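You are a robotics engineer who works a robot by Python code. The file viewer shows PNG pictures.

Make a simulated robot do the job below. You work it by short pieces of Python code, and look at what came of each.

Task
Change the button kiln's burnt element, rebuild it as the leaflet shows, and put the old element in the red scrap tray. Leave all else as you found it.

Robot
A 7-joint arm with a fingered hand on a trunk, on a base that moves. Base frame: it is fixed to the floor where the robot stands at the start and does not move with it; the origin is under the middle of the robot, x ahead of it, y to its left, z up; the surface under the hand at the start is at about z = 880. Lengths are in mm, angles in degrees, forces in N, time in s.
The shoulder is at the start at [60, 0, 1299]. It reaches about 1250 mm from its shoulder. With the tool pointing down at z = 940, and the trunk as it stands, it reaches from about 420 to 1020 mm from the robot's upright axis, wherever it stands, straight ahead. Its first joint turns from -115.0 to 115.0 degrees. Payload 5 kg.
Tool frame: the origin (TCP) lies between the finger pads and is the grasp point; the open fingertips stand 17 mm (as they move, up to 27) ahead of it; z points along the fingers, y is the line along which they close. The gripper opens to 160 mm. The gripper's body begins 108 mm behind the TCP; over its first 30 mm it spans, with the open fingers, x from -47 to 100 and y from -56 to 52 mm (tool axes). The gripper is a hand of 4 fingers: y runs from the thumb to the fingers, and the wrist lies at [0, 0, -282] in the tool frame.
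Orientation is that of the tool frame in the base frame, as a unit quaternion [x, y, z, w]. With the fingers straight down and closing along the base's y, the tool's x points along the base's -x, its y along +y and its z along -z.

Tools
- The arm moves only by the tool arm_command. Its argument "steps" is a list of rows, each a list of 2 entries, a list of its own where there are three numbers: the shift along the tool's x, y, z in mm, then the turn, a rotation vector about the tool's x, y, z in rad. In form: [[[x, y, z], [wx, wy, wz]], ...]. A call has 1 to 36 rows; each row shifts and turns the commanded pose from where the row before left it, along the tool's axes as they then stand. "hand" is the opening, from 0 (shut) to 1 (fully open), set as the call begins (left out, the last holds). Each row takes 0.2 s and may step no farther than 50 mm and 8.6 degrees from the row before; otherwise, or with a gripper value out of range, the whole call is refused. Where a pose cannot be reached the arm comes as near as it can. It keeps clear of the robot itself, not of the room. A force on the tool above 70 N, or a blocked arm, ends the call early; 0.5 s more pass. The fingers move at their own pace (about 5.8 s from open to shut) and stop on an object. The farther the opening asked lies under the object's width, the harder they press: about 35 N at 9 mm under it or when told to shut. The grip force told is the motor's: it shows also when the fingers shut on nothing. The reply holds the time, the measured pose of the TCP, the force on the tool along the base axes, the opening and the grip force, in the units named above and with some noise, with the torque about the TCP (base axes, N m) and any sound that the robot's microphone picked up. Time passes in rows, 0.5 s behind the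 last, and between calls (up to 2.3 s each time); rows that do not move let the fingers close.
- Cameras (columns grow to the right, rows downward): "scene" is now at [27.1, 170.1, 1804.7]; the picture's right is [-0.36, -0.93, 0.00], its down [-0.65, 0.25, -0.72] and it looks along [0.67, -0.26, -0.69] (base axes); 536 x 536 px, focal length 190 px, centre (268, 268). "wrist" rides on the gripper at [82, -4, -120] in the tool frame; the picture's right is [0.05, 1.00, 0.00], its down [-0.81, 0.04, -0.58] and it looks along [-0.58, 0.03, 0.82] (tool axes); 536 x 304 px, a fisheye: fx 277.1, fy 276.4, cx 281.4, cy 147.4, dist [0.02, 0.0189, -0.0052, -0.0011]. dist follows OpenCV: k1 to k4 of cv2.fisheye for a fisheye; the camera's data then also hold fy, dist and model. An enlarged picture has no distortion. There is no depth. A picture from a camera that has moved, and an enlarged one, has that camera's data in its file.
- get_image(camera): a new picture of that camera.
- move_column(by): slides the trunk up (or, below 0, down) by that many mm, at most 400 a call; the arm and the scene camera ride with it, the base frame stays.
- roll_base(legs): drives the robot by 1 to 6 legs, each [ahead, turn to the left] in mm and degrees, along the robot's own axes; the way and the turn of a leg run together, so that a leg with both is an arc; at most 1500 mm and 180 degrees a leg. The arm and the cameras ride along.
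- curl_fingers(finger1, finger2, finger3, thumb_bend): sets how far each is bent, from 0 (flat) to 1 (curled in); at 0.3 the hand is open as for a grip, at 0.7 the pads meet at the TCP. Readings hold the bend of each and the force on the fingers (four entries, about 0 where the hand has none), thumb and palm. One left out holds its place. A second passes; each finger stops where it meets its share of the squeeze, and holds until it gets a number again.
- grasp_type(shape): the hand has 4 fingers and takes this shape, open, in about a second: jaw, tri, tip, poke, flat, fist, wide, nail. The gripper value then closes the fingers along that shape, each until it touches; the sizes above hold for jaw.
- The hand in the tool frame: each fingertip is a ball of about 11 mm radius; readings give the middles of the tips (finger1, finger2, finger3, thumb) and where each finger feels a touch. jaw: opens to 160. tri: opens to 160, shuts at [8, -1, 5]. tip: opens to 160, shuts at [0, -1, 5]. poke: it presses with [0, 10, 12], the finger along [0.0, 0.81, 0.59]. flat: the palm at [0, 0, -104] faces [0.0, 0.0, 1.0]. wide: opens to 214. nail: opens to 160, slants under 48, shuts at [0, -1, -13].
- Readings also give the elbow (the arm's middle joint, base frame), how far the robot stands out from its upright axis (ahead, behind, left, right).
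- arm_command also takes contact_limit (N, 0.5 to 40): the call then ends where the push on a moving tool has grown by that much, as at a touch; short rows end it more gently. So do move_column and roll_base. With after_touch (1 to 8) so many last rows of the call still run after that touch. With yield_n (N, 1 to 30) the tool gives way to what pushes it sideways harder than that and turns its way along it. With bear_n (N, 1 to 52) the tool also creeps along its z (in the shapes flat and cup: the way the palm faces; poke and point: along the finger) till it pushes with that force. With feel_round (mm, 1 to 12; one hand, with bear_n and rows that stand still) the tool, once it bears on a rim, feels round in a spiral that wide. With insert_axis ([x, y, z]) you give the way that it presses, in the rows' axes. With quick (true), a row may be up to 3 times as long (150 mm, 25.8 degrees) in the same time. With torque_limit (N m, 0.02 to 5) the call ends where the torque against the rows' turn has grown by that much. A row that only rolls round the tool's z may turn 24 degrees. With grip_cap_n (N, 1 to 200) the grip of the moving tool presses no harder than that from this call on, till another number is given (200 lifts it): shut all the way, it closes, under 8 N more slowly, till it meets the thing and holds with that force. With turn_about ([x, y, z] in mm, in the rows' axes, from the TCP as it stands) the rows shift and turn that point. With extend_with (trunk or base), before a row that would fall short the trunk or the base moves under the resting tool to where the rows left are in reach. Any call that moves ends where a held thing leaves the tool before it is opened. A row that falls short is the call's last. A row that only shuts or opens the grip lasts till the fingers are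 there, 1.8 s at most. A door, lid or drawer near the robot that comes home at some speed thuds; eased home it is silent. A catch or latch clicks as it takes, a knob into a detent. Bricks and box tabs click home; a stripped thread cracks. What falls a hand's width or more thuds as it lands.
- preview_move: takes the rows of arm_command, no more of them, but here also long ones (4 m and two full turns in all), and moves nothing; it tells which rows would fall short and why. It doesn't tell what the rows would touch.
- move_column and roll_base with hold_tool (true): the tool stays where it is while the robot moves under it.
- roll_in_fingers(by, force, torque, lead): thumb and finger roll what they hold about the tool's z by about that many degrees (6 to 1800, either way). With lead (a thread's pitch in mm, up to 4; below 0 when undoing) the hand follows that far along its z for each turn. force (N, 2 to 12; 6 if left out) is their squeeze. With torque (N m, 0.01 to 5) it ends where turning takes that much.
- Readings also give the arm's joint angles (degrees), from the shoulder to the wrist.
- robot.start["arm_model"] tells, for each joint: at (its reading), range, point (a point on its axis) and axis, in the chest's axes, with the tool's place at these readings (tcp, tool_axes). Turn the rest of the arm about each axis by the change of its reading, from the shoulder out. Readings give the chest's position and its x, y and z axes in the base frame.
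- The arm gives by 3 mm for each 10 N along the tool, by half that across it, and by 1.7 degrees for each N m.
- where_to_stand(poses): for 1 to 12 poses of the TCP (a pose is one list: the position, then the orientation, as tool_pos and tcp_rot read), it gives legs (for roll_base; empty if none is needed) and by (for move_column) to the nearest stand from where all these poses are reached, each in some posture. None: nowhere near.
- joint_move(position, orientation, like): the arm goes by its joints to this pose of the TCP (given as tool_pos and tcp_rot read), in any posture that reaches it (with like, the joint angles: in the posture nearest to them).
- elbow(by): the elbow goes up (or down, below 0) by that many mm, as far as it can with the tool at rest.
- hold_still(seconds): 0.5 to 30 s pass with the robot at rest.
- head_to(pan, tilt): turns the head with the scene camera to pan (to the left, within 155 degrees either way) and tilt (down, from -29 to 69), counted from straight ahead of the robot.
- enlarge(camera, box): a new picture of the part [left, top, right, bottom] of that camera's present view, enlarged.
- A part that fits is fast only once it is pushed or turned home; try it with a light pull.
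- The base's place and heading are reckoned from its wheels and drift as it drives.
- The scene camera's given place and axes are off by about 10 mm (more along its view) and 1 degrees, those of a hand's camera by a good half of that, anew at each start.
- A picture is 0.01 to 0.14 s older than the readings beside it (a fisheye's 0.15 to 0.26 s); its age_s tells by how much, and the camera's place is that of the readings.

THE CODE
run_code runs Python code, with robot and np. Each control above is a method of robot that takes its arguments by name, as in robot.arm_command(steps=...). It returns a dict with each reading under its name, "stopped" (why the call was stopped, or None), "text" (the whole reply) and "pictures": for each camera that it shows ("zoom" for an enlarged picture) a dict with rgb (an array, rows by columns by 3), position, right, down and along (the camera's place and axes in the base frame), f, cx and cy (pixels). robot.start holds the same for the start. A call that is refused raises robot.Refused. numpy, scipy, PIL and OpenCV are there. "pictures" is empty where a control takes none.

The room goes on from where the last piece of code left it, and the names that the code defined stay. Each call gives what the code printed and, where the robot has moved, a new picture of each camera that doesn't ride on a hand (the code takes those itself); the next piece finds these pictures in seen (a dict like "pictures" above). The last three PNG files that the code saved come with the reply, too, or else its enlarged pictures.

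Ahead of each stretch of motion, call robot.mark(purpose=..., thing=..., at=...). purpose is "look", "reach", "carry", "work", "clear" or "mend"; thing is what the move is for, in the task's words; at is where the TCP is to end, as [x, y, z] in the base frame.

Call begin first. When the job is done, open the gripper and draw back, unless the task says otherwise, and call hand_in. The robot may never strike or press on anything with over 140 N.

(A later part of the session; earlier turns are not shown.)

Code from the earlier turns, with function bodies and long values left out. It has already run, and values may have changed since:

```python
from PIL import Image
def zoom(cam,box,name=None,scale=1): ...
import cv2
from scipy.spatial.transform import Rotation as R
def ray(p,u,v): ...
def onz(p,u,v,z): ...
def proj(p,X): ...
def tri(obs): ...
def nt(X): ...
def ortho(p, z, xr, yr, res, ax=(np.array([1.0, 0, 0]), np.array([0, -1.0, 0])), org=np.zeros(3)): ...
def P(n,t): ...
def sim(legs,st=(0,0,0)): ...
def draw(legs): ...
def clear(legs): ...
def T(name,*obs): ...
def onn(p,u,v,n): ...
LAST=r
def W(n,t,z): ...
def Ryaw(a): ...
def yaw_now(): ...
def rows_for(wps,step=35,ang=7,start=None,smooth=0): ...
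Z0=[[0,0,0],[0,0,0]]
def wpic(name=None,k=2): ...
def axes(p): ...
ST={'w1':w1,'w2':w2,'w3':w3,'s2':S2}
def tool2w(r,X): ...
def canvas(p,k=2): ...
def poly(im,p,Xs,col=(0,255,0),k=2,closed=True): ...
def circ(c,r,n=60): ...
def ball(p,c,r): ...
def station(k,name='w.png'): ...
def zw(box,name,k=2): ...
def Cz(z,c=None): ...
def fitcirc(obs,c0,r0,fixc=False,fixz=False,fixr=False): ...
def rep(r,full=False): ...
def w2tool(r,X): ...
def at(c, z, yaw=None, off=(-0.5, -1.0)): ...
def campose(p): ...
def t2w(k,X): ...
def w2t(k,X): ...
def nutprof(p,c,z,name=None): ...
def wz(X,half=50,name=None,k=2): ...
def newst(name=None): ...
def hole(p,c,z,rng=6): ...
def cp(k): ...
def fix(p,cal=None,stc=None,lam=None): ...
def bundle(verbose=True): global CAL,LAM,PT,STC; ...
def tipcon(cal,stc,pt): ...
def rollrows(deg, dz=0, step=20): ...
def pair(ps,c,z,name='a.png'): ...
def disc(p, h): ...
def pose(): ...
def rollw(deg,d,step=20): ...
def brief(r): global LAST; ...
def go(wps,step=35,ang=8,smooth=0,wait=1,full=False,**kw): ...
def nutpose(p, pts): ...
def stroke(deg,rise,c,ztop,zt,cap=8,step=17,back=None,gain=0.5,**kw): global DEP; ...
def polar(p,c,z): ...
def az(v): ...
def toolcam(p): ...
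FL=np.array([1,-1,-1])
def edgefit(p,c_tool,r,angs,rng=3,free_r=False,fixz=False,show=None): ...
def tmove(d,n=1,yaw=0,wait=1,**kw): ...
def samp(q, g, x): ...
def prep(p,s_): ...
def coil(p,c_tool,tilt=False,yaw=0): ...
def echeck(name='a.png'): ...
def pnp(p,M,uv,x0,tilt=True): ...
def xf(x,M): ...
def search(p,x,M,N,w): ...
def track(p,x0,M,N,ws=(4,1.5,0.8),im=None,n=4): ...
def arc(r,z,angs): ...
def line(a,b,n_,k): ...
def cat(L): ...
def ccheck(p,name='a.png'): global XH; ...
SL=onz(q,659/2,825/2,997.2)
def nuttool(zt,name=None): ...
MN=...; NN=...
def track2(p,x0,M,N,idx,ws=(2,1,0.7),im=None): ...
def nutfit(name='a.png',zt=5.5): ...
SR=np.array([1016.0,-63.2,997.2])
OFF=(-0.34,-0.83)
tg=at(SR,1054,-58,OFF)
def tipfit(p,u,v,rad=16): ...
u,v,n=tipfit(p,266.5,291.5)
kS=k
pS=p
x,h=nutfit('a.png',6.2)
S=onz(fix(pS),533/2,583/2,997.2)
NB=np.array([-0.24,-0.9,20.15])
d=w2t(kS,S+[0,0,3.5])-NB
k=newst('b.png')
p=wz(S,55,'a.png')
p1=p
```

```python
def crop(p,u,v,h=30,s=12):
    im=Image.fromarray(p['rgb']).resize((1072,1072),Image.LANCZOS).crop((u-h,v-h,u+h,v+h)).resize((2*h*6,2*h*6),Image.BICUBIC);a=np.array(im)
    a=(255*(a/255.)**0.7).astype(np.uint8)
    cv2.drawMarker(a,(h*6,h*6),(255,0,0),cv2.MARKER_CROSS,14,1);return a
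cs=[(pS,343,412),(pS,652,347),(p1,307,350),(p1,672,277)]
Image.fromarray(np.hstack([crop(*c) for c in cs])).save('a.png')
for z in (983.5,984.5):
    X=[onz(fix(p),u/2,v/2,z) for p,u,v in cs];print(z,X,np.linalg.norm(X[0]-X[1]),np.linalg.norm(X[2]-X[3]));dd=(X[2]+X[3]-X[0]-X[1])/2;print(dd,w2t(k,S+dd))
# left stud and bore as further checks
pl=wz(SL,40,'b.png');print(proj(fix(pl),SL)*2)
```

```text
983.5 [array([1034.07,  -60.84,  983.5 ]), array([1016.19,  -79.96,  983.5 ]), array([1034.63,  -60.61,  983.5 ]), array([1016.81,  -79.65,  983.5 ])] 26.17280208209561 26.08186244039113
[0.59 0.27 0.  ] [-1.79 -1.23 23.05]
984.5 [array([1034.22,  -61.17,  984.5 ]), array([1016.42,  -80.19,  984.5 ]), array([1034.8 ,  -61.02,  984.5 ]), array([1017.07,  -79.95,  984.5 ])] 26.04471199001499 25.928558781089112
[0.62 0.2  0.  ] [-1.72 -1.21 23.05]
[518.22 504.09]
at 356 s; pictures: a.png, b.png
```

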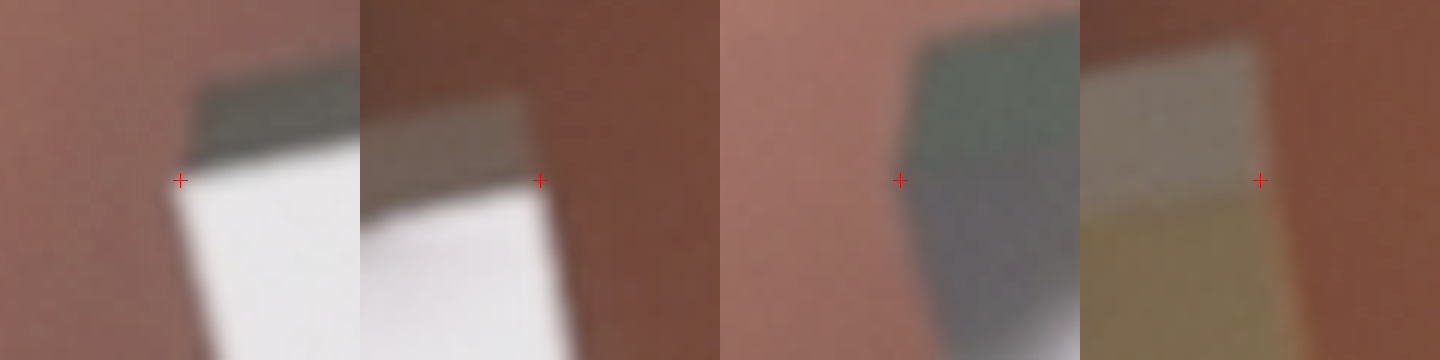

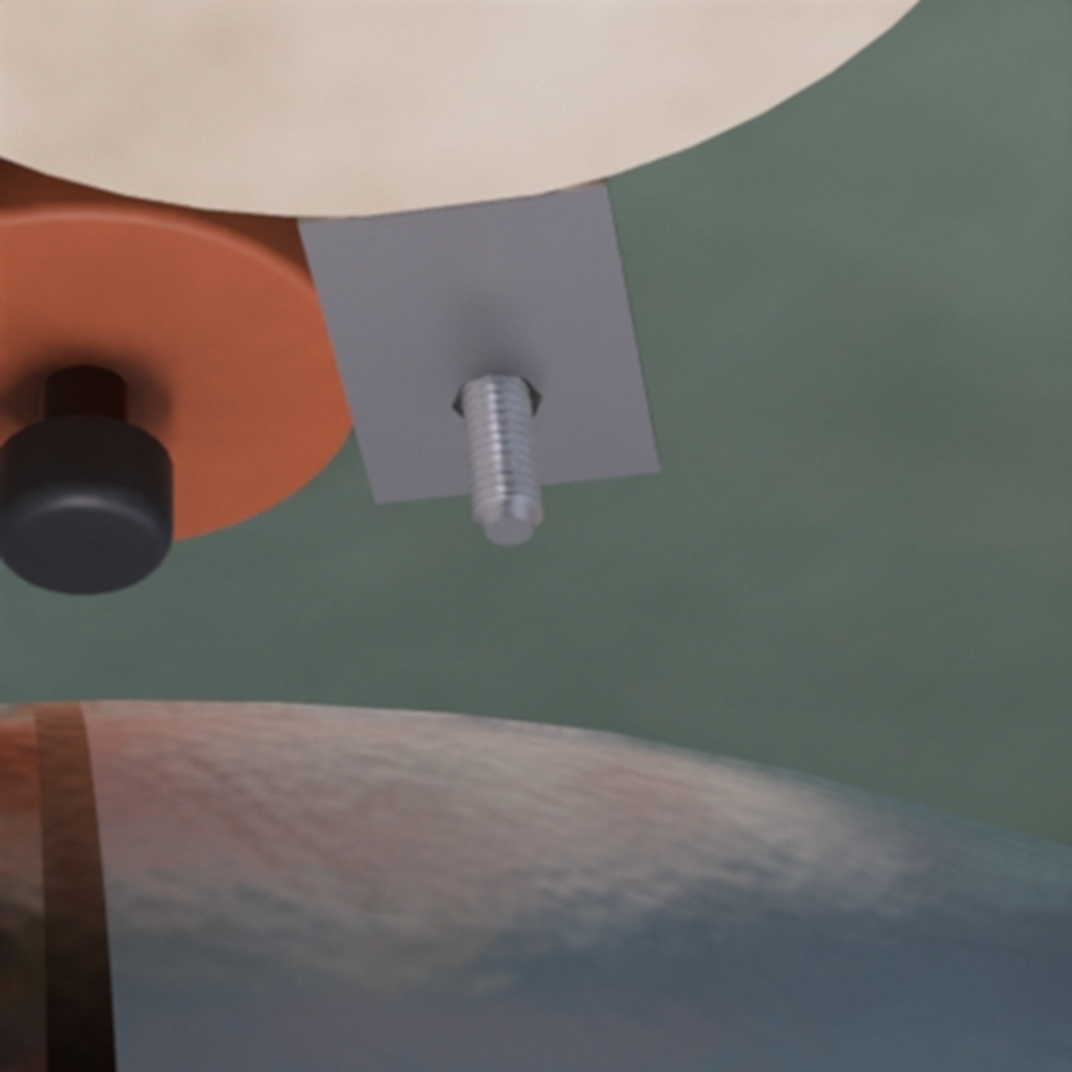

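```python
S2=S+dd
r=rep(robot.arm_command(steps=[[[-1.4,-0.25,0.8],[0,0,0]]]+[[[0,0,1.0],[0,0,0]]]*5+[Z0,Z0],contact_limit=2))
k=newst();print('nut bottom',t2w(k,NB),'stud in tool',w2t(k,S2));p2=wz(S,55,'b.png')
x,h=nutfit('a.png',6.2)
```

```text
t 357.6 stop None | pos [1014.3  -63.2 1011.9] nt [828.85 588.26] yaw -58.4 F [1.2, -1.2, 0.0] M [-0.02, -0.01, 0.02] w 20.3 g 7.3 ff [0.0, 6.2, 0.1, 0.0, 6.2, 0.0]
    {'mean force': [0.31, -0.48, -0.23], 'touch': [None, [-0.3, 13.3, 6.5], None, [0.2, -13.1, 5.2]]} J7 -164.1
nut bottom [1015.73  -61.4   993.71] stud in tool [ 0.68 -1.06 16.66]
hole [-0.53 -0.59  6.2 ] 0.92 fit top [-0.22 -0.56  5.95] tilt [ 1.51 -6.98] 0.106 bottom [ 1.48 -0.93 19.85]
at 358 s; pictures: scene, b.png, a.png
```

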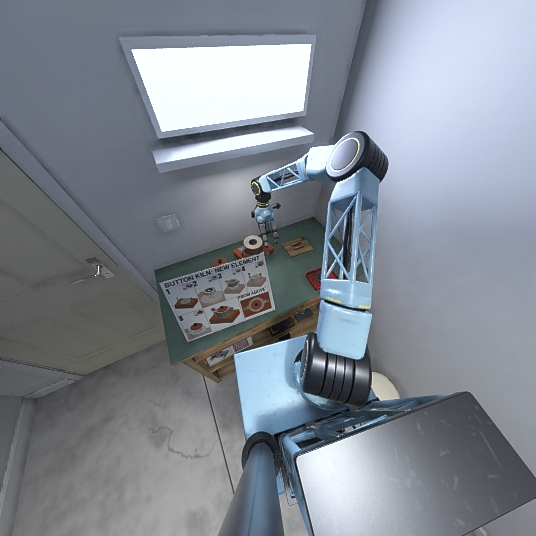

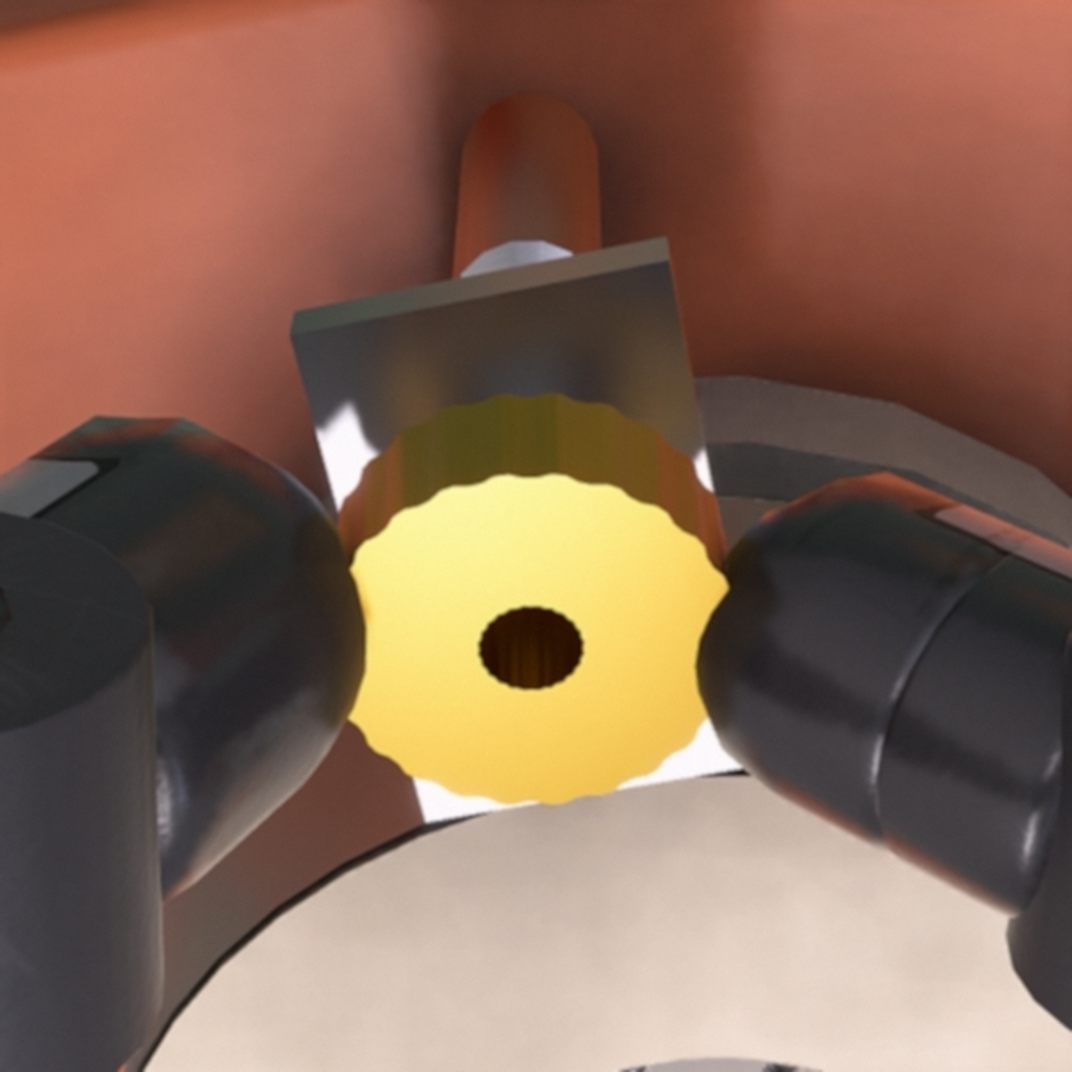

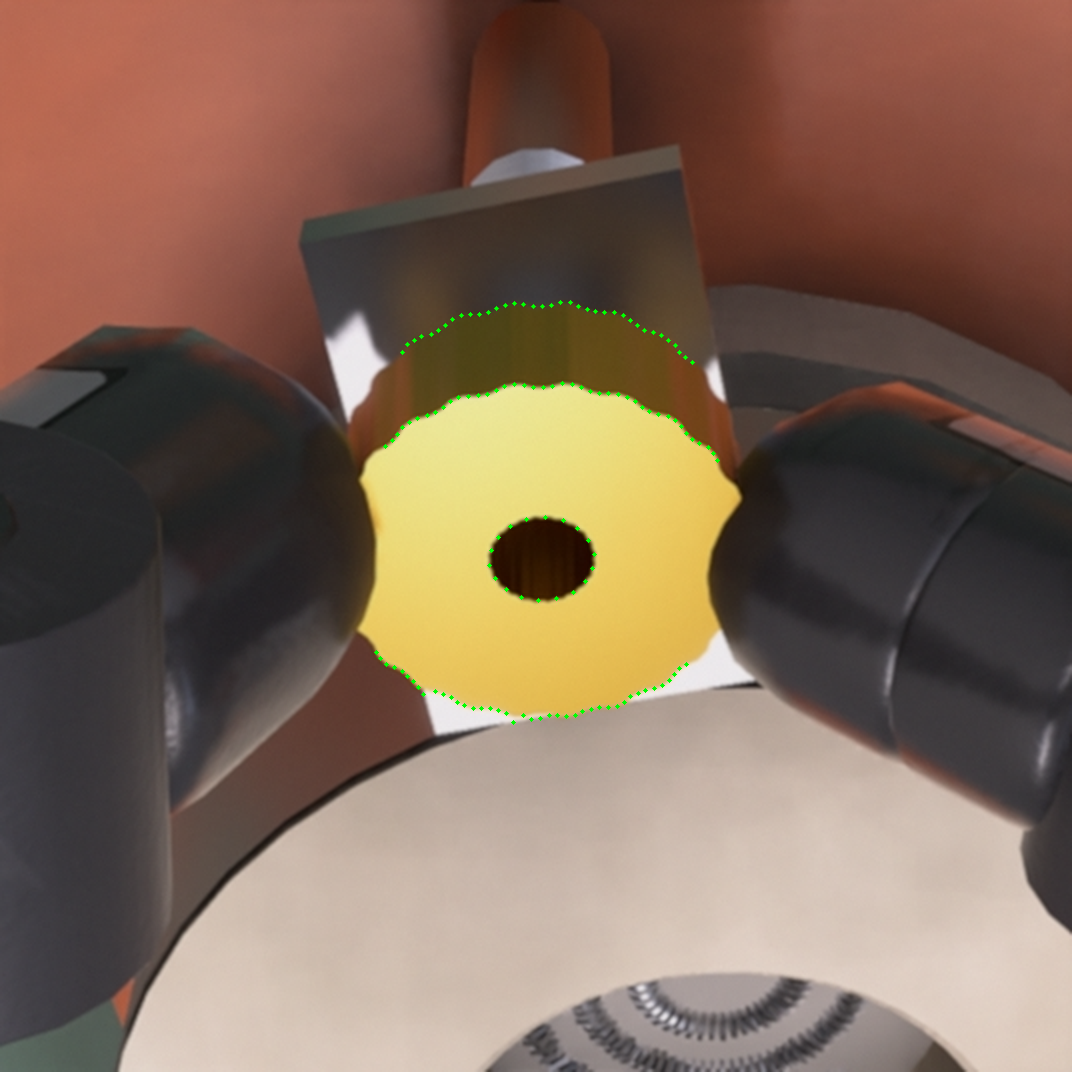

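```python
r=rep(robot.arm_command(steps=[[[0.7,-0.1,0.5],[0,0,0]],[[0.5,0,1.0],[0,0,0]]]+[[[0,0,1.0],[0,0,0]]]*5+[Z0,Z0],contact_limit=2))
k=newst();print('nut bottom',t2w(k,NB),'stud in tool',w2t(k,S2),pose()[0])
x,h=nutfit('a.png',6.0);p=wz(t2w(k,x[:3]*FL),55);print(t2w(k,x[:3]*FL),disc(p,hole(p,SR,t2w(k,x[:3]*FL)[2])[0]))
```

```text
t 359.2 stop stopped in row 6: the force on the tool changed by as much as was asked; the commanded pose now lies on the row's line, as far along as the tool got | pos [1015.2  -64.  1008.8] nt [829.19 589.41] yaw -58.5 F [0.3, -0.6, -1.1] M [0.0, 0.0, -0.02] w 20.4 g 6.8 ff [0.0, 6.2, 0.1, 0.0, 5.9, 0.1]
    {'touch': [None, [0.3, 11.6, 5.9], None, [-0.6, -13.1, 4.8]]} J7 -164.2
    ["stopped in row 6: the force on the tool changed by as much as was asked; the commanded pose now lies on the row's line, as far along as the tool got"]
nut bottom [1017.78  -63.73  988.56] stud in tool [-2.35 -0.56 11.49] [1016.35  -64.24 1008.74]
hole [ 0.16 -0.76  6.  ] 0.75 fit top [-0.21 -0.72  6.42] tilt [ 0.14 -0.16] 0.118 bottom [-0.17 -0.76 20.42]
[1017.53  -63.82 1002.28] 6.13
at 359 s; pictures: scene, a.png
```

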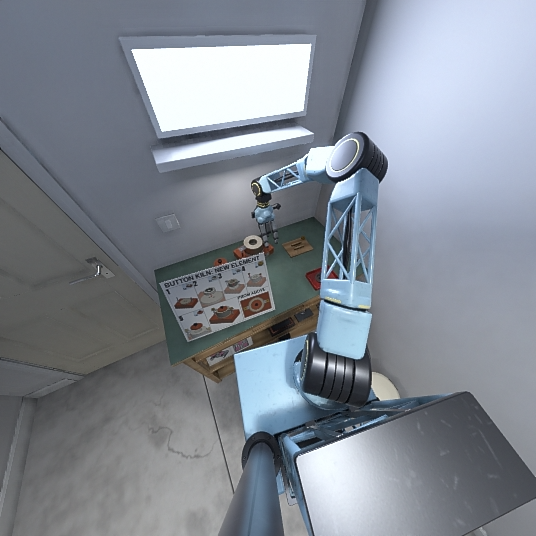

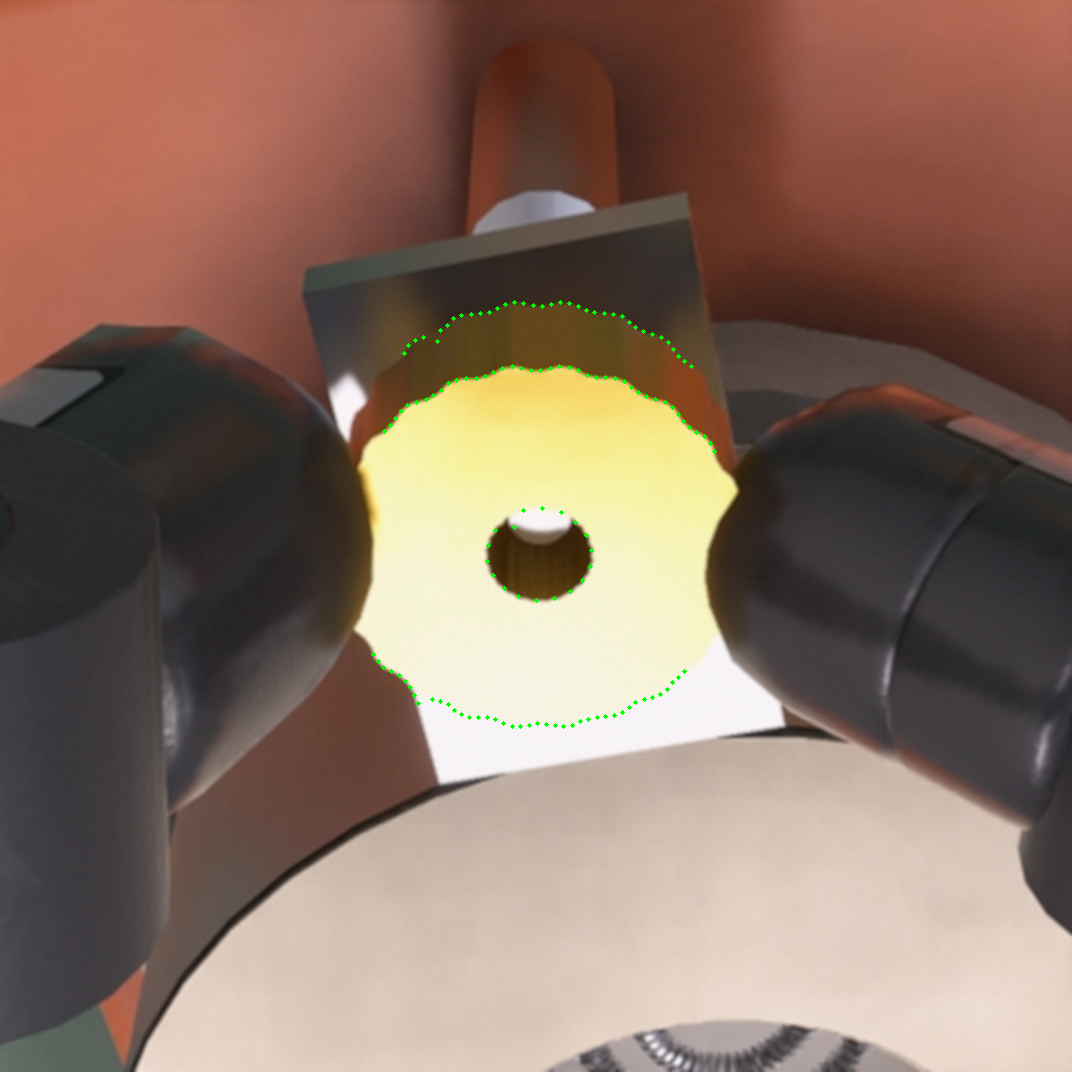

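```python
robot.mark(purpose='work',thing='right thumb nut',at=[1016,-63.5,1005.5])
TURN=130
r=brief(robot.arm_command(steps=rollrows(-130,-1.3,17)+[Z0,Z0],grip_cap_n=8,torque_limit=0.15))
def chk(c,ztop,name=None):
    k=newst();p=wz(Cz(ztop,c),55,name);h,sc=hole(p,c,ztop);print('   hole',h,sc,'in tool',w2t(k,h),'depth',disc(p,h));return p,h
p,h=chk(SR,1002,'a.png');x,h=nutfit('b.png',6.0);k=[s_ for s_ in ST if s_[0]=='w'][-1];print(t2w(k,x[:3]*FL))
```

```text
t 361.3 None pos [1015.42  -63.29 1008.95] yaw 172 F [2.47, -0.57, -0.42] Mz -0.01 w 20.7 [[-0.6, 12.0, 6.0], [1.6, -12.5, 4.9]] []
   hole [1017.3  -64.2 1002. ] 0.48 in tool [-1.27 -1.04  7.09] depth 4.52
hole [-0.69 -1.11  6.  ] 0.51 fit top [-0.7  -0.99  5.82] tilt [ 0.7  -0.73] 0.109 bottom [-0.52 -1.16 19.81]
[1016.75  -64.06 1003.27]
at 361 s; pictures: scene, a.png, b.png
```

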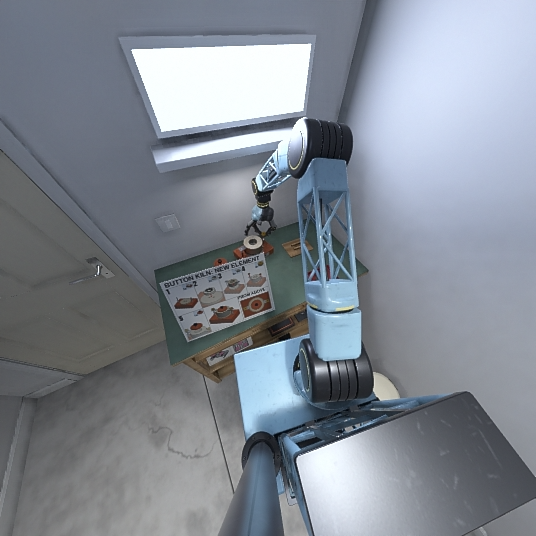

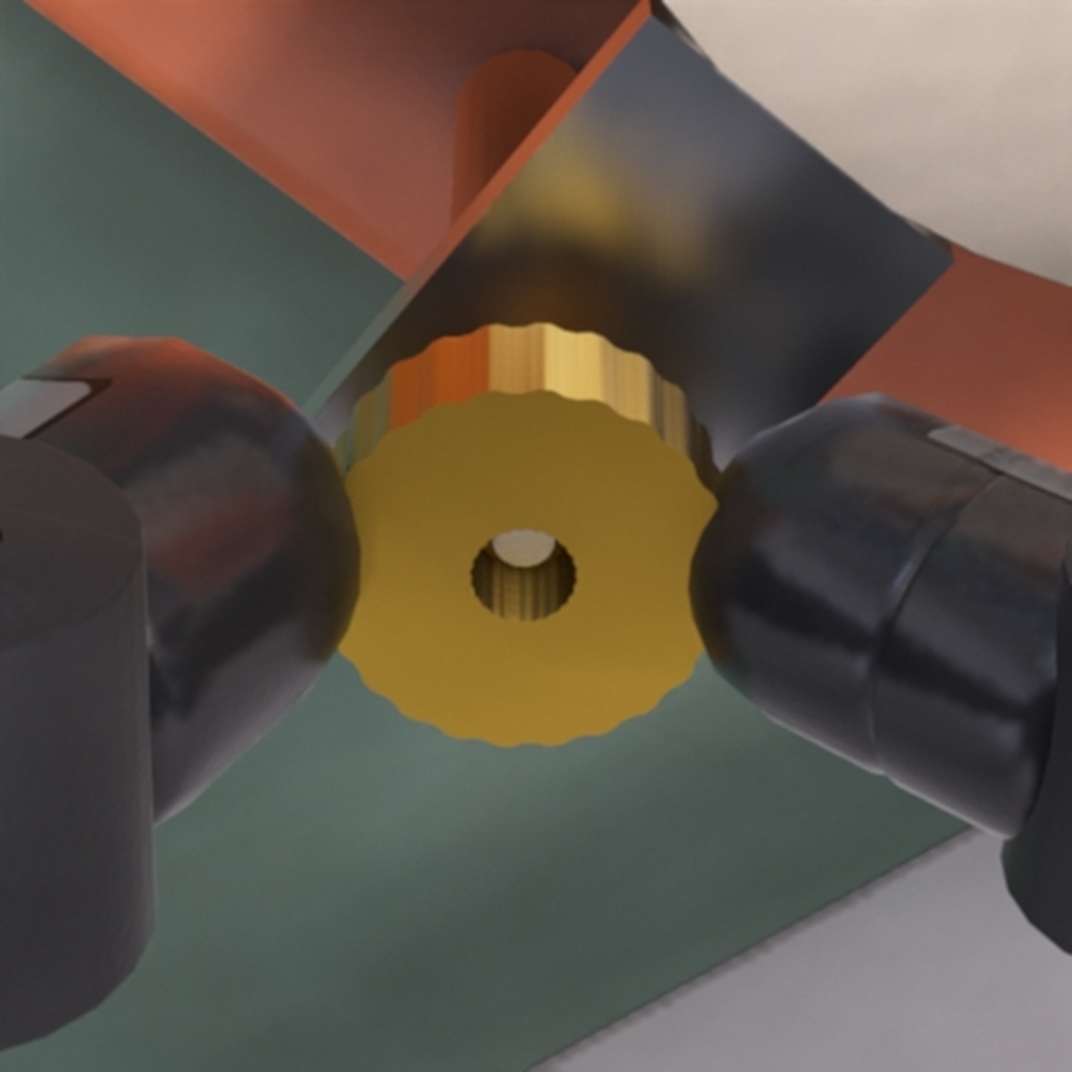

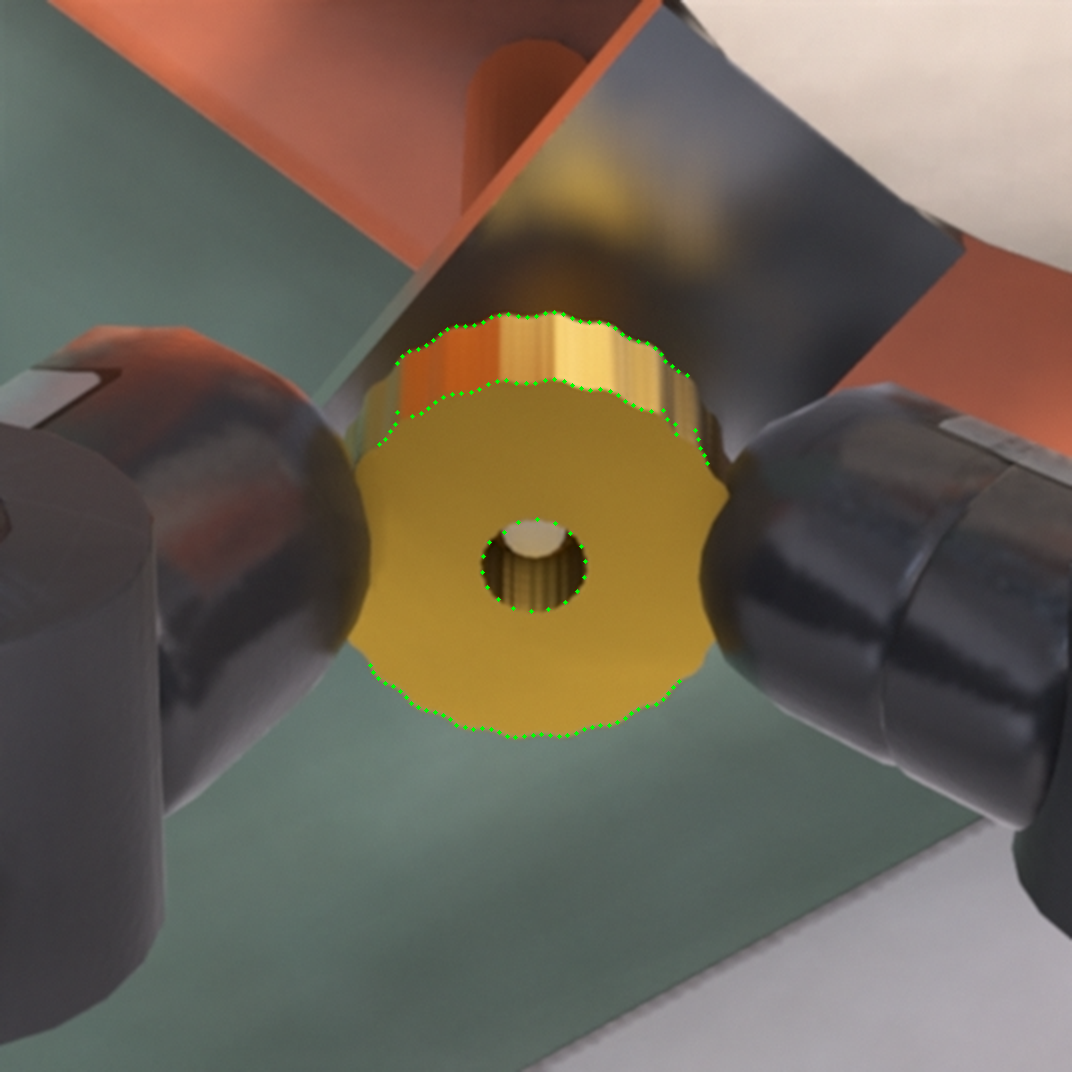

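```python
CR=np.array([1016.3,-63.7])
def depth2(name='b.png',zt=6.0):
    h,sc,p=nuttool(zt);im=canvas(p);x,e=track2(p,np.r_[h*FL,0,0,0],MN,NN,[0,1,2,4,5],im=im);Image.fromarray(im).save(name)
    H=t2w(p['st'],x[:3]*FL);print('   fit',x[:3]*FL,x[4:],e,'world',H,'depth',disc(p,H));return H
for i in range(2):
    TURN+=130
    p=stroke(-130,-0.8,CR,1001.7,1006.8,cap=8,torque_limit=0.15)
    if p is None or LAST['stopped']: break
    depth2('ab'[i]+'.png',5.5)
```

```text
t 364.1 None pos [1017.1   -63.83 1006.96] yaw -58 F [-1.0, -0.5, -0.3] Mz -0.03 w 31.9 [] []
t 367.3 None pos [1015.93  -63.7  1005.19] yaw 172 F [-0.86, -0.48, -0.1] Mz 0.02 w 21.6 [[1.4, 11.3, 6.1], [-0.7, -12.3, 3.9]] []
Traceback (most recent call last):
  File "code106", line 7, in <module>
    p=stroke(-130,-0.8,CR,1001.7,1006.8,cap=8,torque_limit=0.15)
  File "code56", line 10, in stroke
    k=newst();p=wz(Cz(ztop,c),55);h,sc=hole(p,c,ztop);DEP=disc(p,h);print('   hole',h,sc,'in tool',w2t(k,h),'depth',DEP,'turns %.2f'%(TURN/360))
                                       ~~~~^^^^^^^^^^
  File "code40", line 8, in hole
    im=ortho(fix(p),z,(-20,20),(-20,20),0.1,org=np.array(c)).astype(float)
       ~~~~~^^^^^^^^^^^^^^^^^^^^^^^^^^^^^^^^^^^^^^^^^^^^^^^^
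  File "code8", line 6, in ortho
    X=org*[1,1,0]+A[...,None]*ax[0]+B[...,None]*ax[1]+np.array([0,0,z])-np.array(p['position'])
      ~~~^~~~~~~~
ValueError: operands could not be broadcast together with shapes (2,) (3,)
at 367 s; pictures: scene, 558_zoom.png
```

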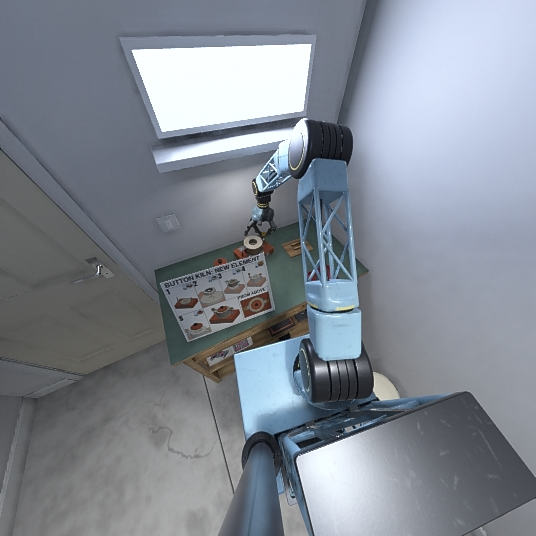

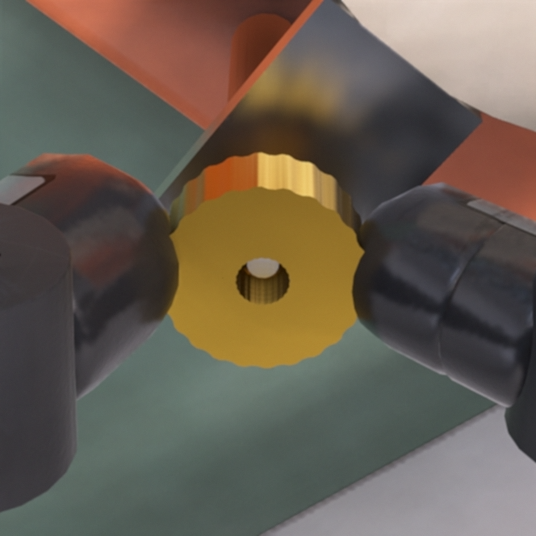

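```python
CR=np.array([1016.3,-63.7,0])
depth2('c.png',4)
for i in range(2):
    TURN+=130
    p=stroke(-130,-0.5,CR,1001.5,1007,cap=8,torque_limit=0.15)
    if p is None or LAST['stopped']: break
    depth2('ab'[i]+'.png',5)
```

```text
fit [-0.45 -0.98  3.57] [-0.25 -0.82] 0.105 world [1016.8   -64.54 1001.99] depth 4.45
t 370.1 None pos [1015.97  -63.75 1006.75] yaw -58 F [-0.7, -0.8, 0.4] Mz 0.02 w 33.1 [] []
t 373.0 None pos [1015.99  -64.04 1006.21] yaw 171 F [-1.33, -0.11, 0.0] Mz 0.05 w 22.8 [[1.1, 12.8, 5.7], [-0.6, -13.2, 3.8]] []
   hole [1016.2  -64.5 1001.5] 0.58 in tool [-0.1  -0.74  4.39] depth 3.9 turns 1.08
   fit [ 0.08 -0.72  3.91] [-0.38 -0.79] 0.127 world [1016.02  -64.45 1001.98] depth 4.11
t 375.8 None pos [1015.79  -63.76 1007.58] yaw -58 F [-0.1, 0.0, 0.0] Mz 0.0 w 33.3 [] []
t 379.0 None pos [1015.35  -63.8  1006.57] yaw 172 F [0.86, -0.92, 0.0] Mz 0.01 w 22.2 [[1.3, 13.3, 6.9], [-0.7, -13.4, 4.0]] []
   hole [1015.5  -64.2 1001.5] 0.51 in tool [ 0.09 -0.74  4.78] depth 3.6 turns 1.44
   fit [ 0.09 -0.72  4.69] [-0.27 -0.82] 0.12 world [1015.51  -64.18 1001.59] depth 3.74
at 379 s; pictures: scene, c.png, a.png, b.png
```

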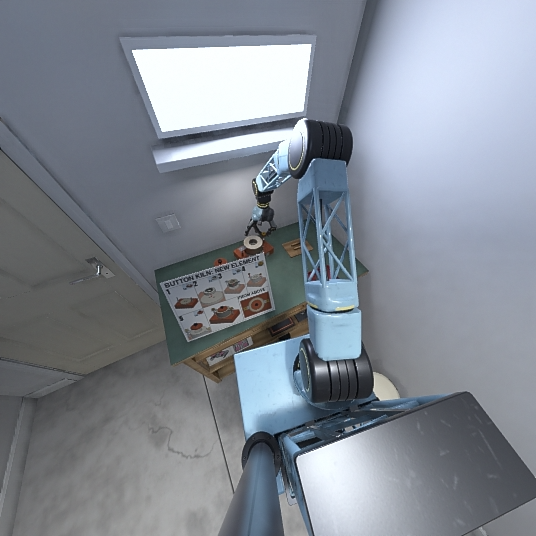

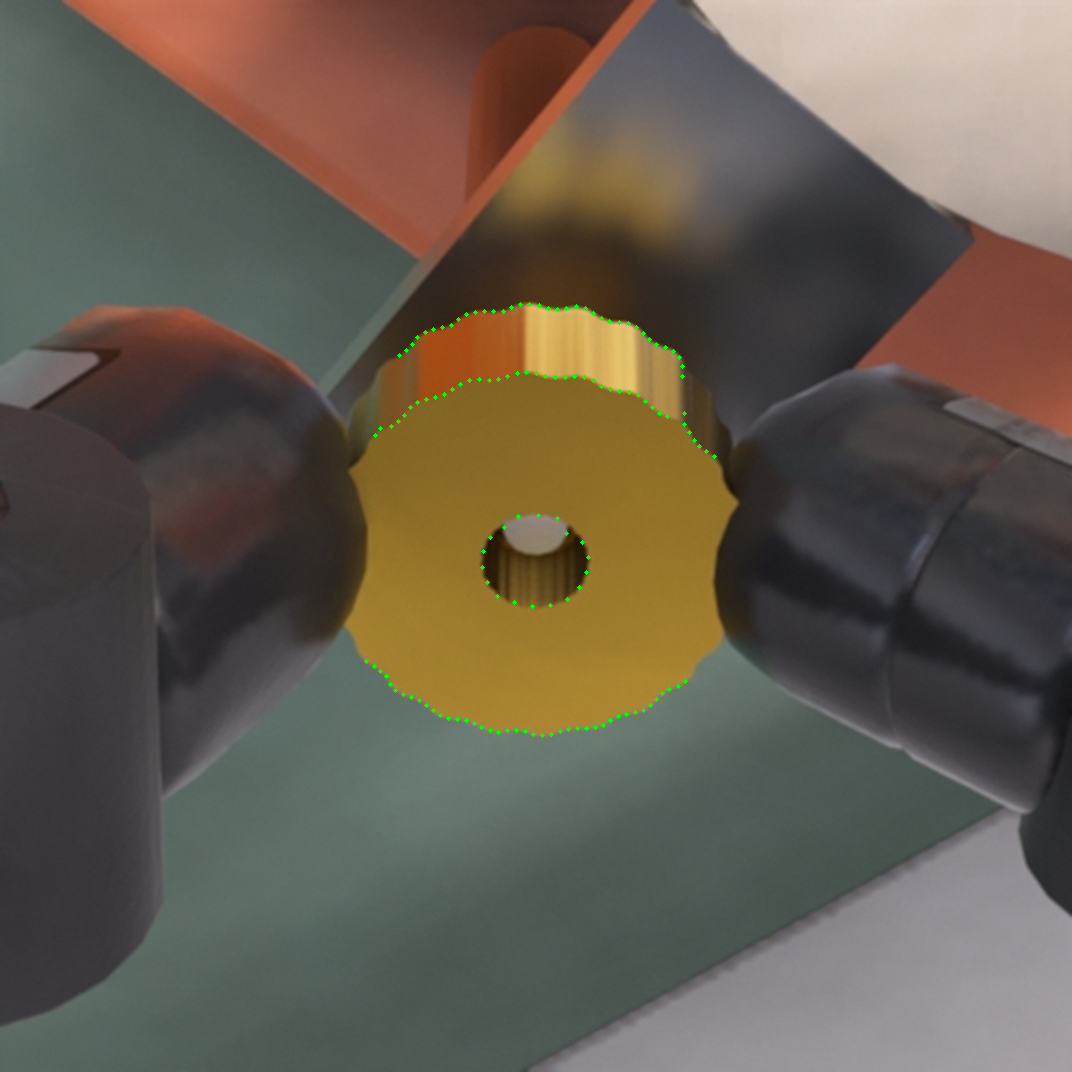

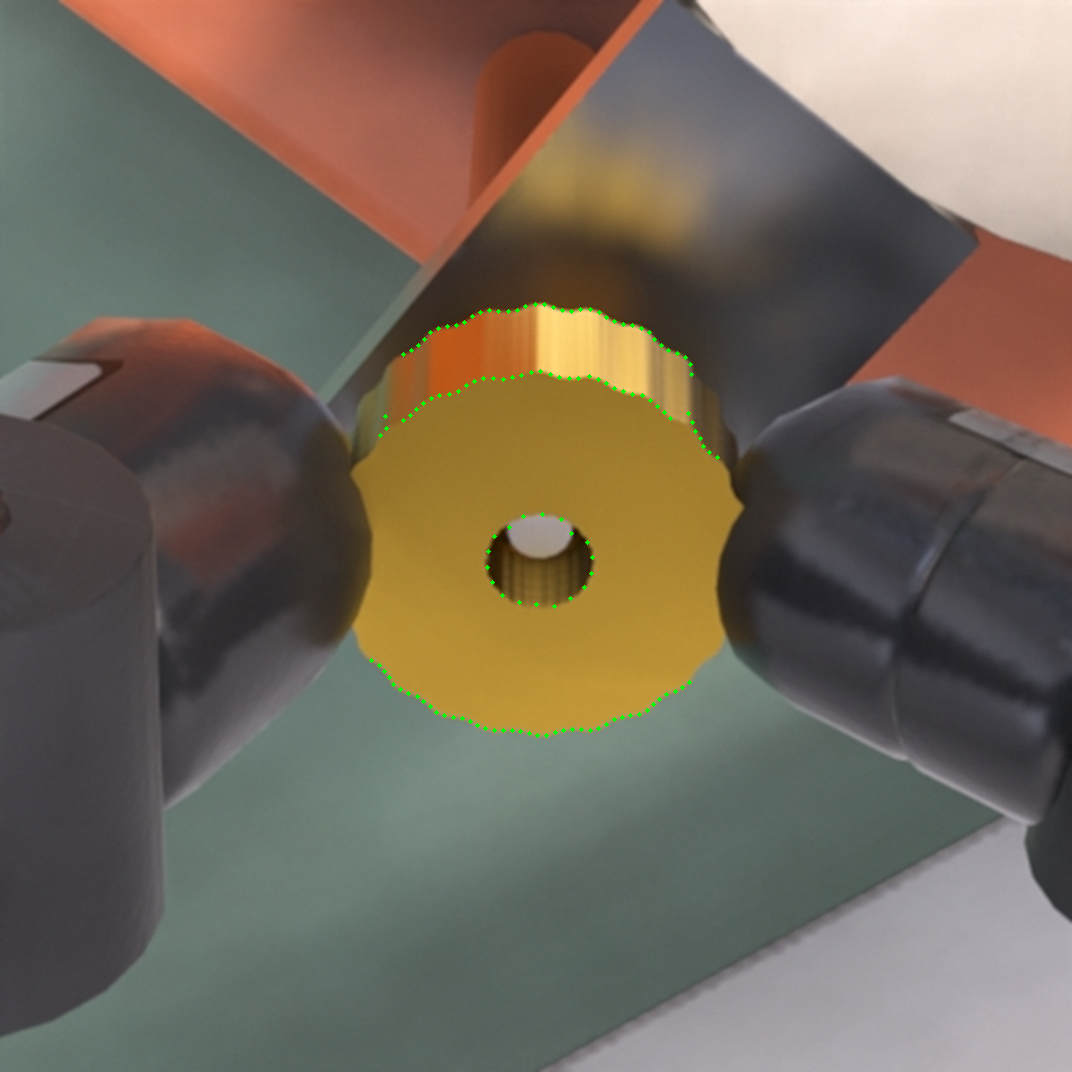

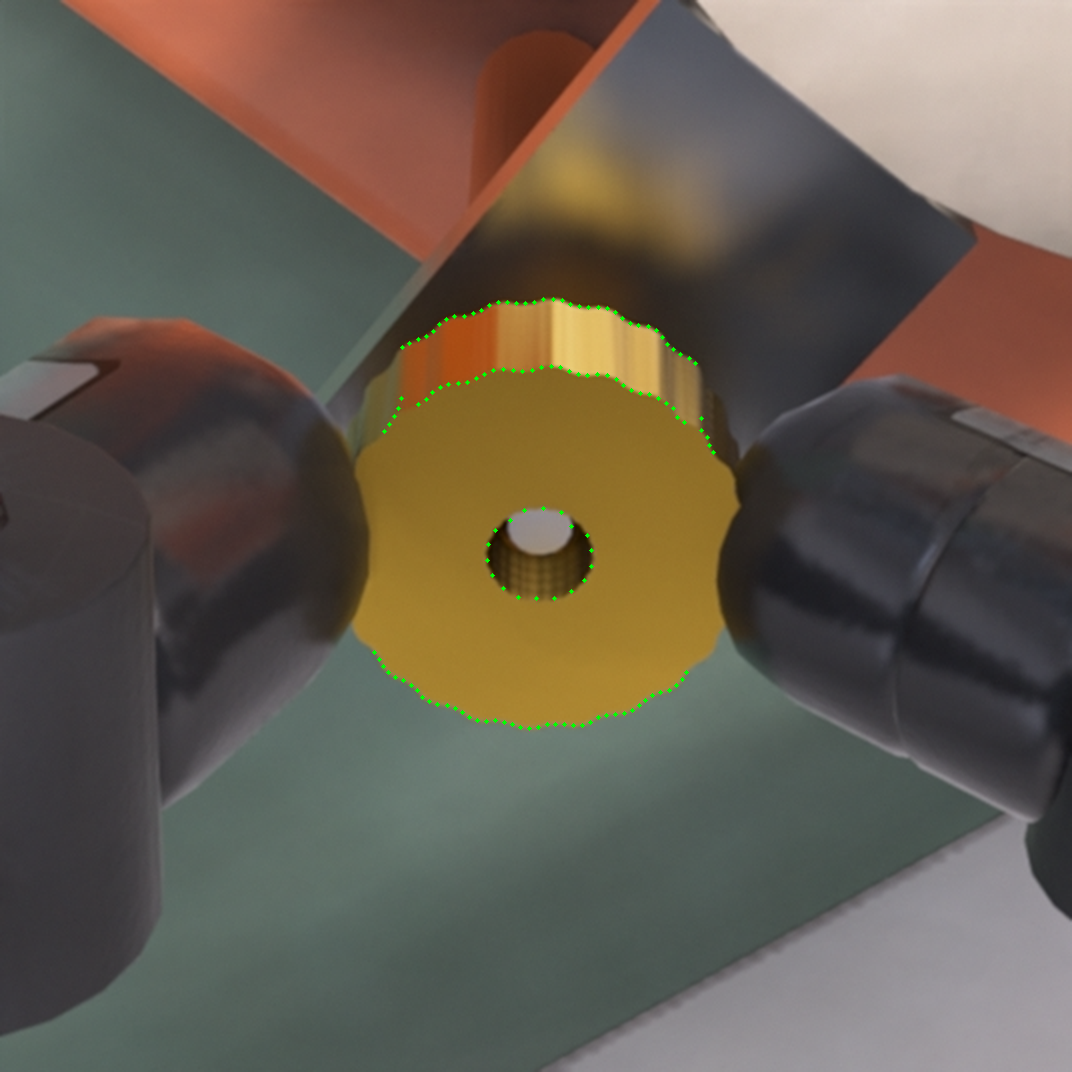

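```python
CR=np.array([1016.1,-63.8,0])
for i in range(6):
    TURN+=130
    zt=1001.3-0.36*i
    p=stroke(-130,-0.4,CR,zt,1006.7-0.15*i,cap=8,torque_limit=0.15)
    if p is None or LAST['stopped'] or np.linalg.norm(LAST.get('mean force',[0,0,0]))>5: break
depth2('a.png',6.3)
```

```text
t 381.8 None pos [1016.09  -64.12 1006.01] yaw -58 F [0.2, 0.4, -0.7] Mz 0.0 w 32.4 [] []
t 384.8 None pos [1015.8   -63.41 1004.93] yaw 172 F [-0.97, -0.29, 0.09] Mz 0.02 w 21.9 [[-0.6, 12.6, 6.0], [1.4, -12.7, 3.8]] []
   hole [1015.1  -63.4 1001.3] 0.55 in tool [ 0.47 -0.48  3.16] depth 3.18 turns 1.81
t 387.7 None pos [1014.82  -64.52 1006.16] yaw -58 F [0.3, 0.2, 0.0] Mz 0.0 w 32.4 [] []
t 390.7 None pos [1015.61  -64.58 1006.08] yaw 172 F [-1.48, -0.24, 0.1] Mz 0.03 w 21.5 [[0.8, 12.0, 5.8], [0.2, -12.8, 4.0]] []
   hole [1015.9   -65.3  1000.94] 0.63 in tool [-0.12 -0.77  5.23] depth 2.78 turns 2.17
t 393.6 None pos [1017.56  -63.65 1004.36] yaw -58 F [0.6, -0.2, -0.4] Mz -0.02 w 32.0 [] []
t 396.6 None pos [1016.8   -63.54 1004.54] yaw 172 F [-2.38, -0.52, -0.09] Mz -0.02 w 21.9 [[1.9, 12.7, 6.7], [-0.7, -13.2, 3.6]] []
   hole [1017.1   -64.1  1000.58] 0.65 in tool [ 0.4  -0.82  4.09] depth 2.38 turns 2.53
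t 399.4 None pos [1016.53  -64.05 1006.01] yaw -58 F [-0.2, 0.5, 0.5] Mz -0.01 w 33.0 [] []
t 402.3 None pos [1015.37  -62.66 1005.15] yaw 172 F [-0.86, -0.8, 0.71] Mz 0.02 w 21.0 [[1.1, 12.6, 5.8], [-1.6, -12.5, 3.9]] []
   hole [1015.3   -63.2  1000.22] 0.71 in tool [-0.01 -1.23  5.12] depth 2.07 turns 2.89
t 405.1 None pos [1015.62  -64.   1004.75] yaw -58 F [-0.2, 0.6, -0.1] Mz -0.02 w 31.6 [] []
t 408.1 None pos [1016.19  -64.2  1004.58] yaw 172 F [-0.62, -0.08, 0.72] Mz 0.03 w 21.7 [[1.7, 12.2, 6.5], [0.4, -12.4, 4.0]] []
   hole [1016.4   -64.2   999.86] 0.75 in tool [ 0.22 -0.46  4.49] depth 1.75 turns 3.25
t 410.9 None pos [1017.08  -63.01 1005.71] yaw -58 F [-0.2, -0.4, 0.0] Mz 0.0 w 32.7 [] []
t 413.9 None pos [1015.65  -63.77 1004.96] yaw 172 F [-0.51, -0.08, 0.63] Mz 0.01 w 22.3 [[-1.0, 13.3, 6.0], [1.1, -12.9, 3.8]] []
   hole [1016.   -63.9  999.5] 0.8 in tool [-0.08 -0.41  5.81] depth 1.37 turns 3.61
   fit [ 0.03 -0.35  5.34] [ 0.15 -1.35] 0.108 world [1015.89  -63.83  999.97] depth 1.68
at 414 s; pictures: scene, a.png
```

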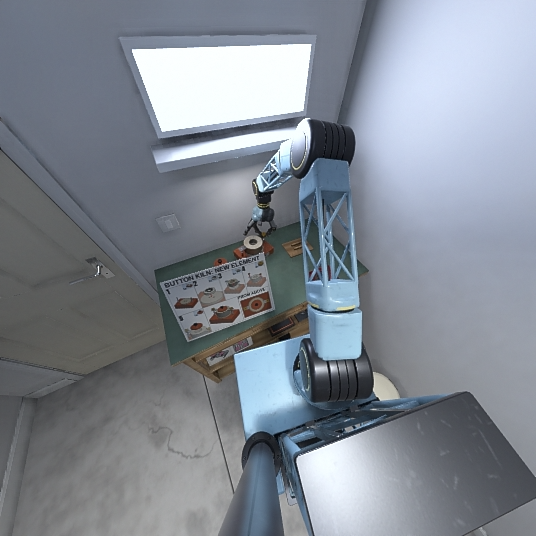

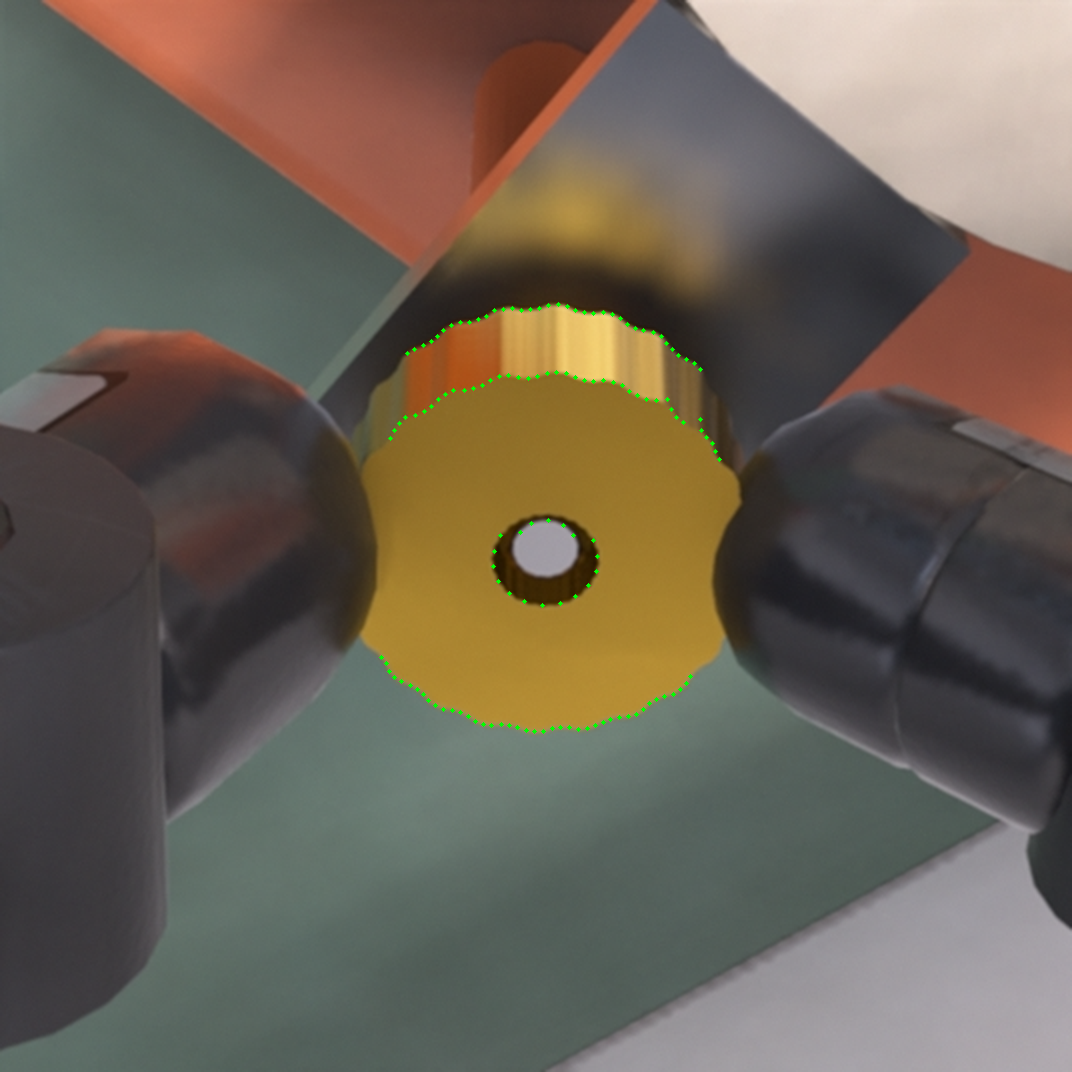

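```python
TURN+=130
p=stroke(-130,-0.3,CR,999.1,1005.9,cap=12,step=11,torque_limit=0.15)
print(LAST['text'])
depth2('a.png',6.3)
```

```text
t 416.8 None pos [1015.53  -65.78 1005.05] yaw -58 F [0.3, 1.2, -0.6] Mz -0.03 w 32.5 [] []
t 420.5 None pos [1015.02  -63.17 1004.95] yaw 172 F [-1.41, 3.15, -0.12] Mz 0.02 w 22.5 [[-0.1, 13.4, 6.8], [0.1, -11.4, 5.7]] []
   hole [1015.3  -62.9  999.1] 0.8 in tool [-0.23 -0.54  5.44] depth 1.11 turns 3.97
t: 420.5
tool_pos: [1014.8, -64.7, 1005.7]
tcp_rot: [0.072, 0.997, 0.001, 0.0]
contact_force: [-1.7, 3.1, -0.3]
mean force: [-1.41, 3.15, -0.12]
wrist_torque: [0.03, 0.03, 0.02]
grip_width: 22.5
grasp_force: 12.4
shape: tip
bend: [0.27, 0.65, 0.26, 0.64]
finger forces: [0.1, 11.1, 0.1, 0.1, 8.4, 0.1]
fingertips: [[30.3, 95.1, 4.1], [-0.2, 19.4, 5.8], [-29.3, 95.8, 5.0], [0.5, -23.0, 3.3]]
touch: [-, [-0.1, 13.4, 6.8], -, [0.1, -11.4, 5.7]]
joint angles: [11.5, 46.5, 15.4, 87.4, -14.9, 48.0, -52.6]
elbow: [683.0, -234.7, 1562.1]
joints allow a turn about the tool's z of: [270.0, -150.0]
trunk travel left (down, up): [-606.0, 384.0]
robot x, y, heading: [240.8, -324.9, 19.8]
stands out: [901.0, 310.0, 350.0, 350.0]
chest position: [244.0, -324.7, 1250.3]
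chest axes: [[0.9407, 0.3393, -0.0003], [-0.3393, 0.9407, -0.0002], [0.0002, 0.0003, 1.0]]
head pan, tilt: [-15.1, 52.0]
   fit [-0.38 -0.49  5.54] [ 0.19 -0.91] 0.102 world [1015.45  -62.87  999.  ] depth 1.3
at 421 s; pictures: scene, a.png
```

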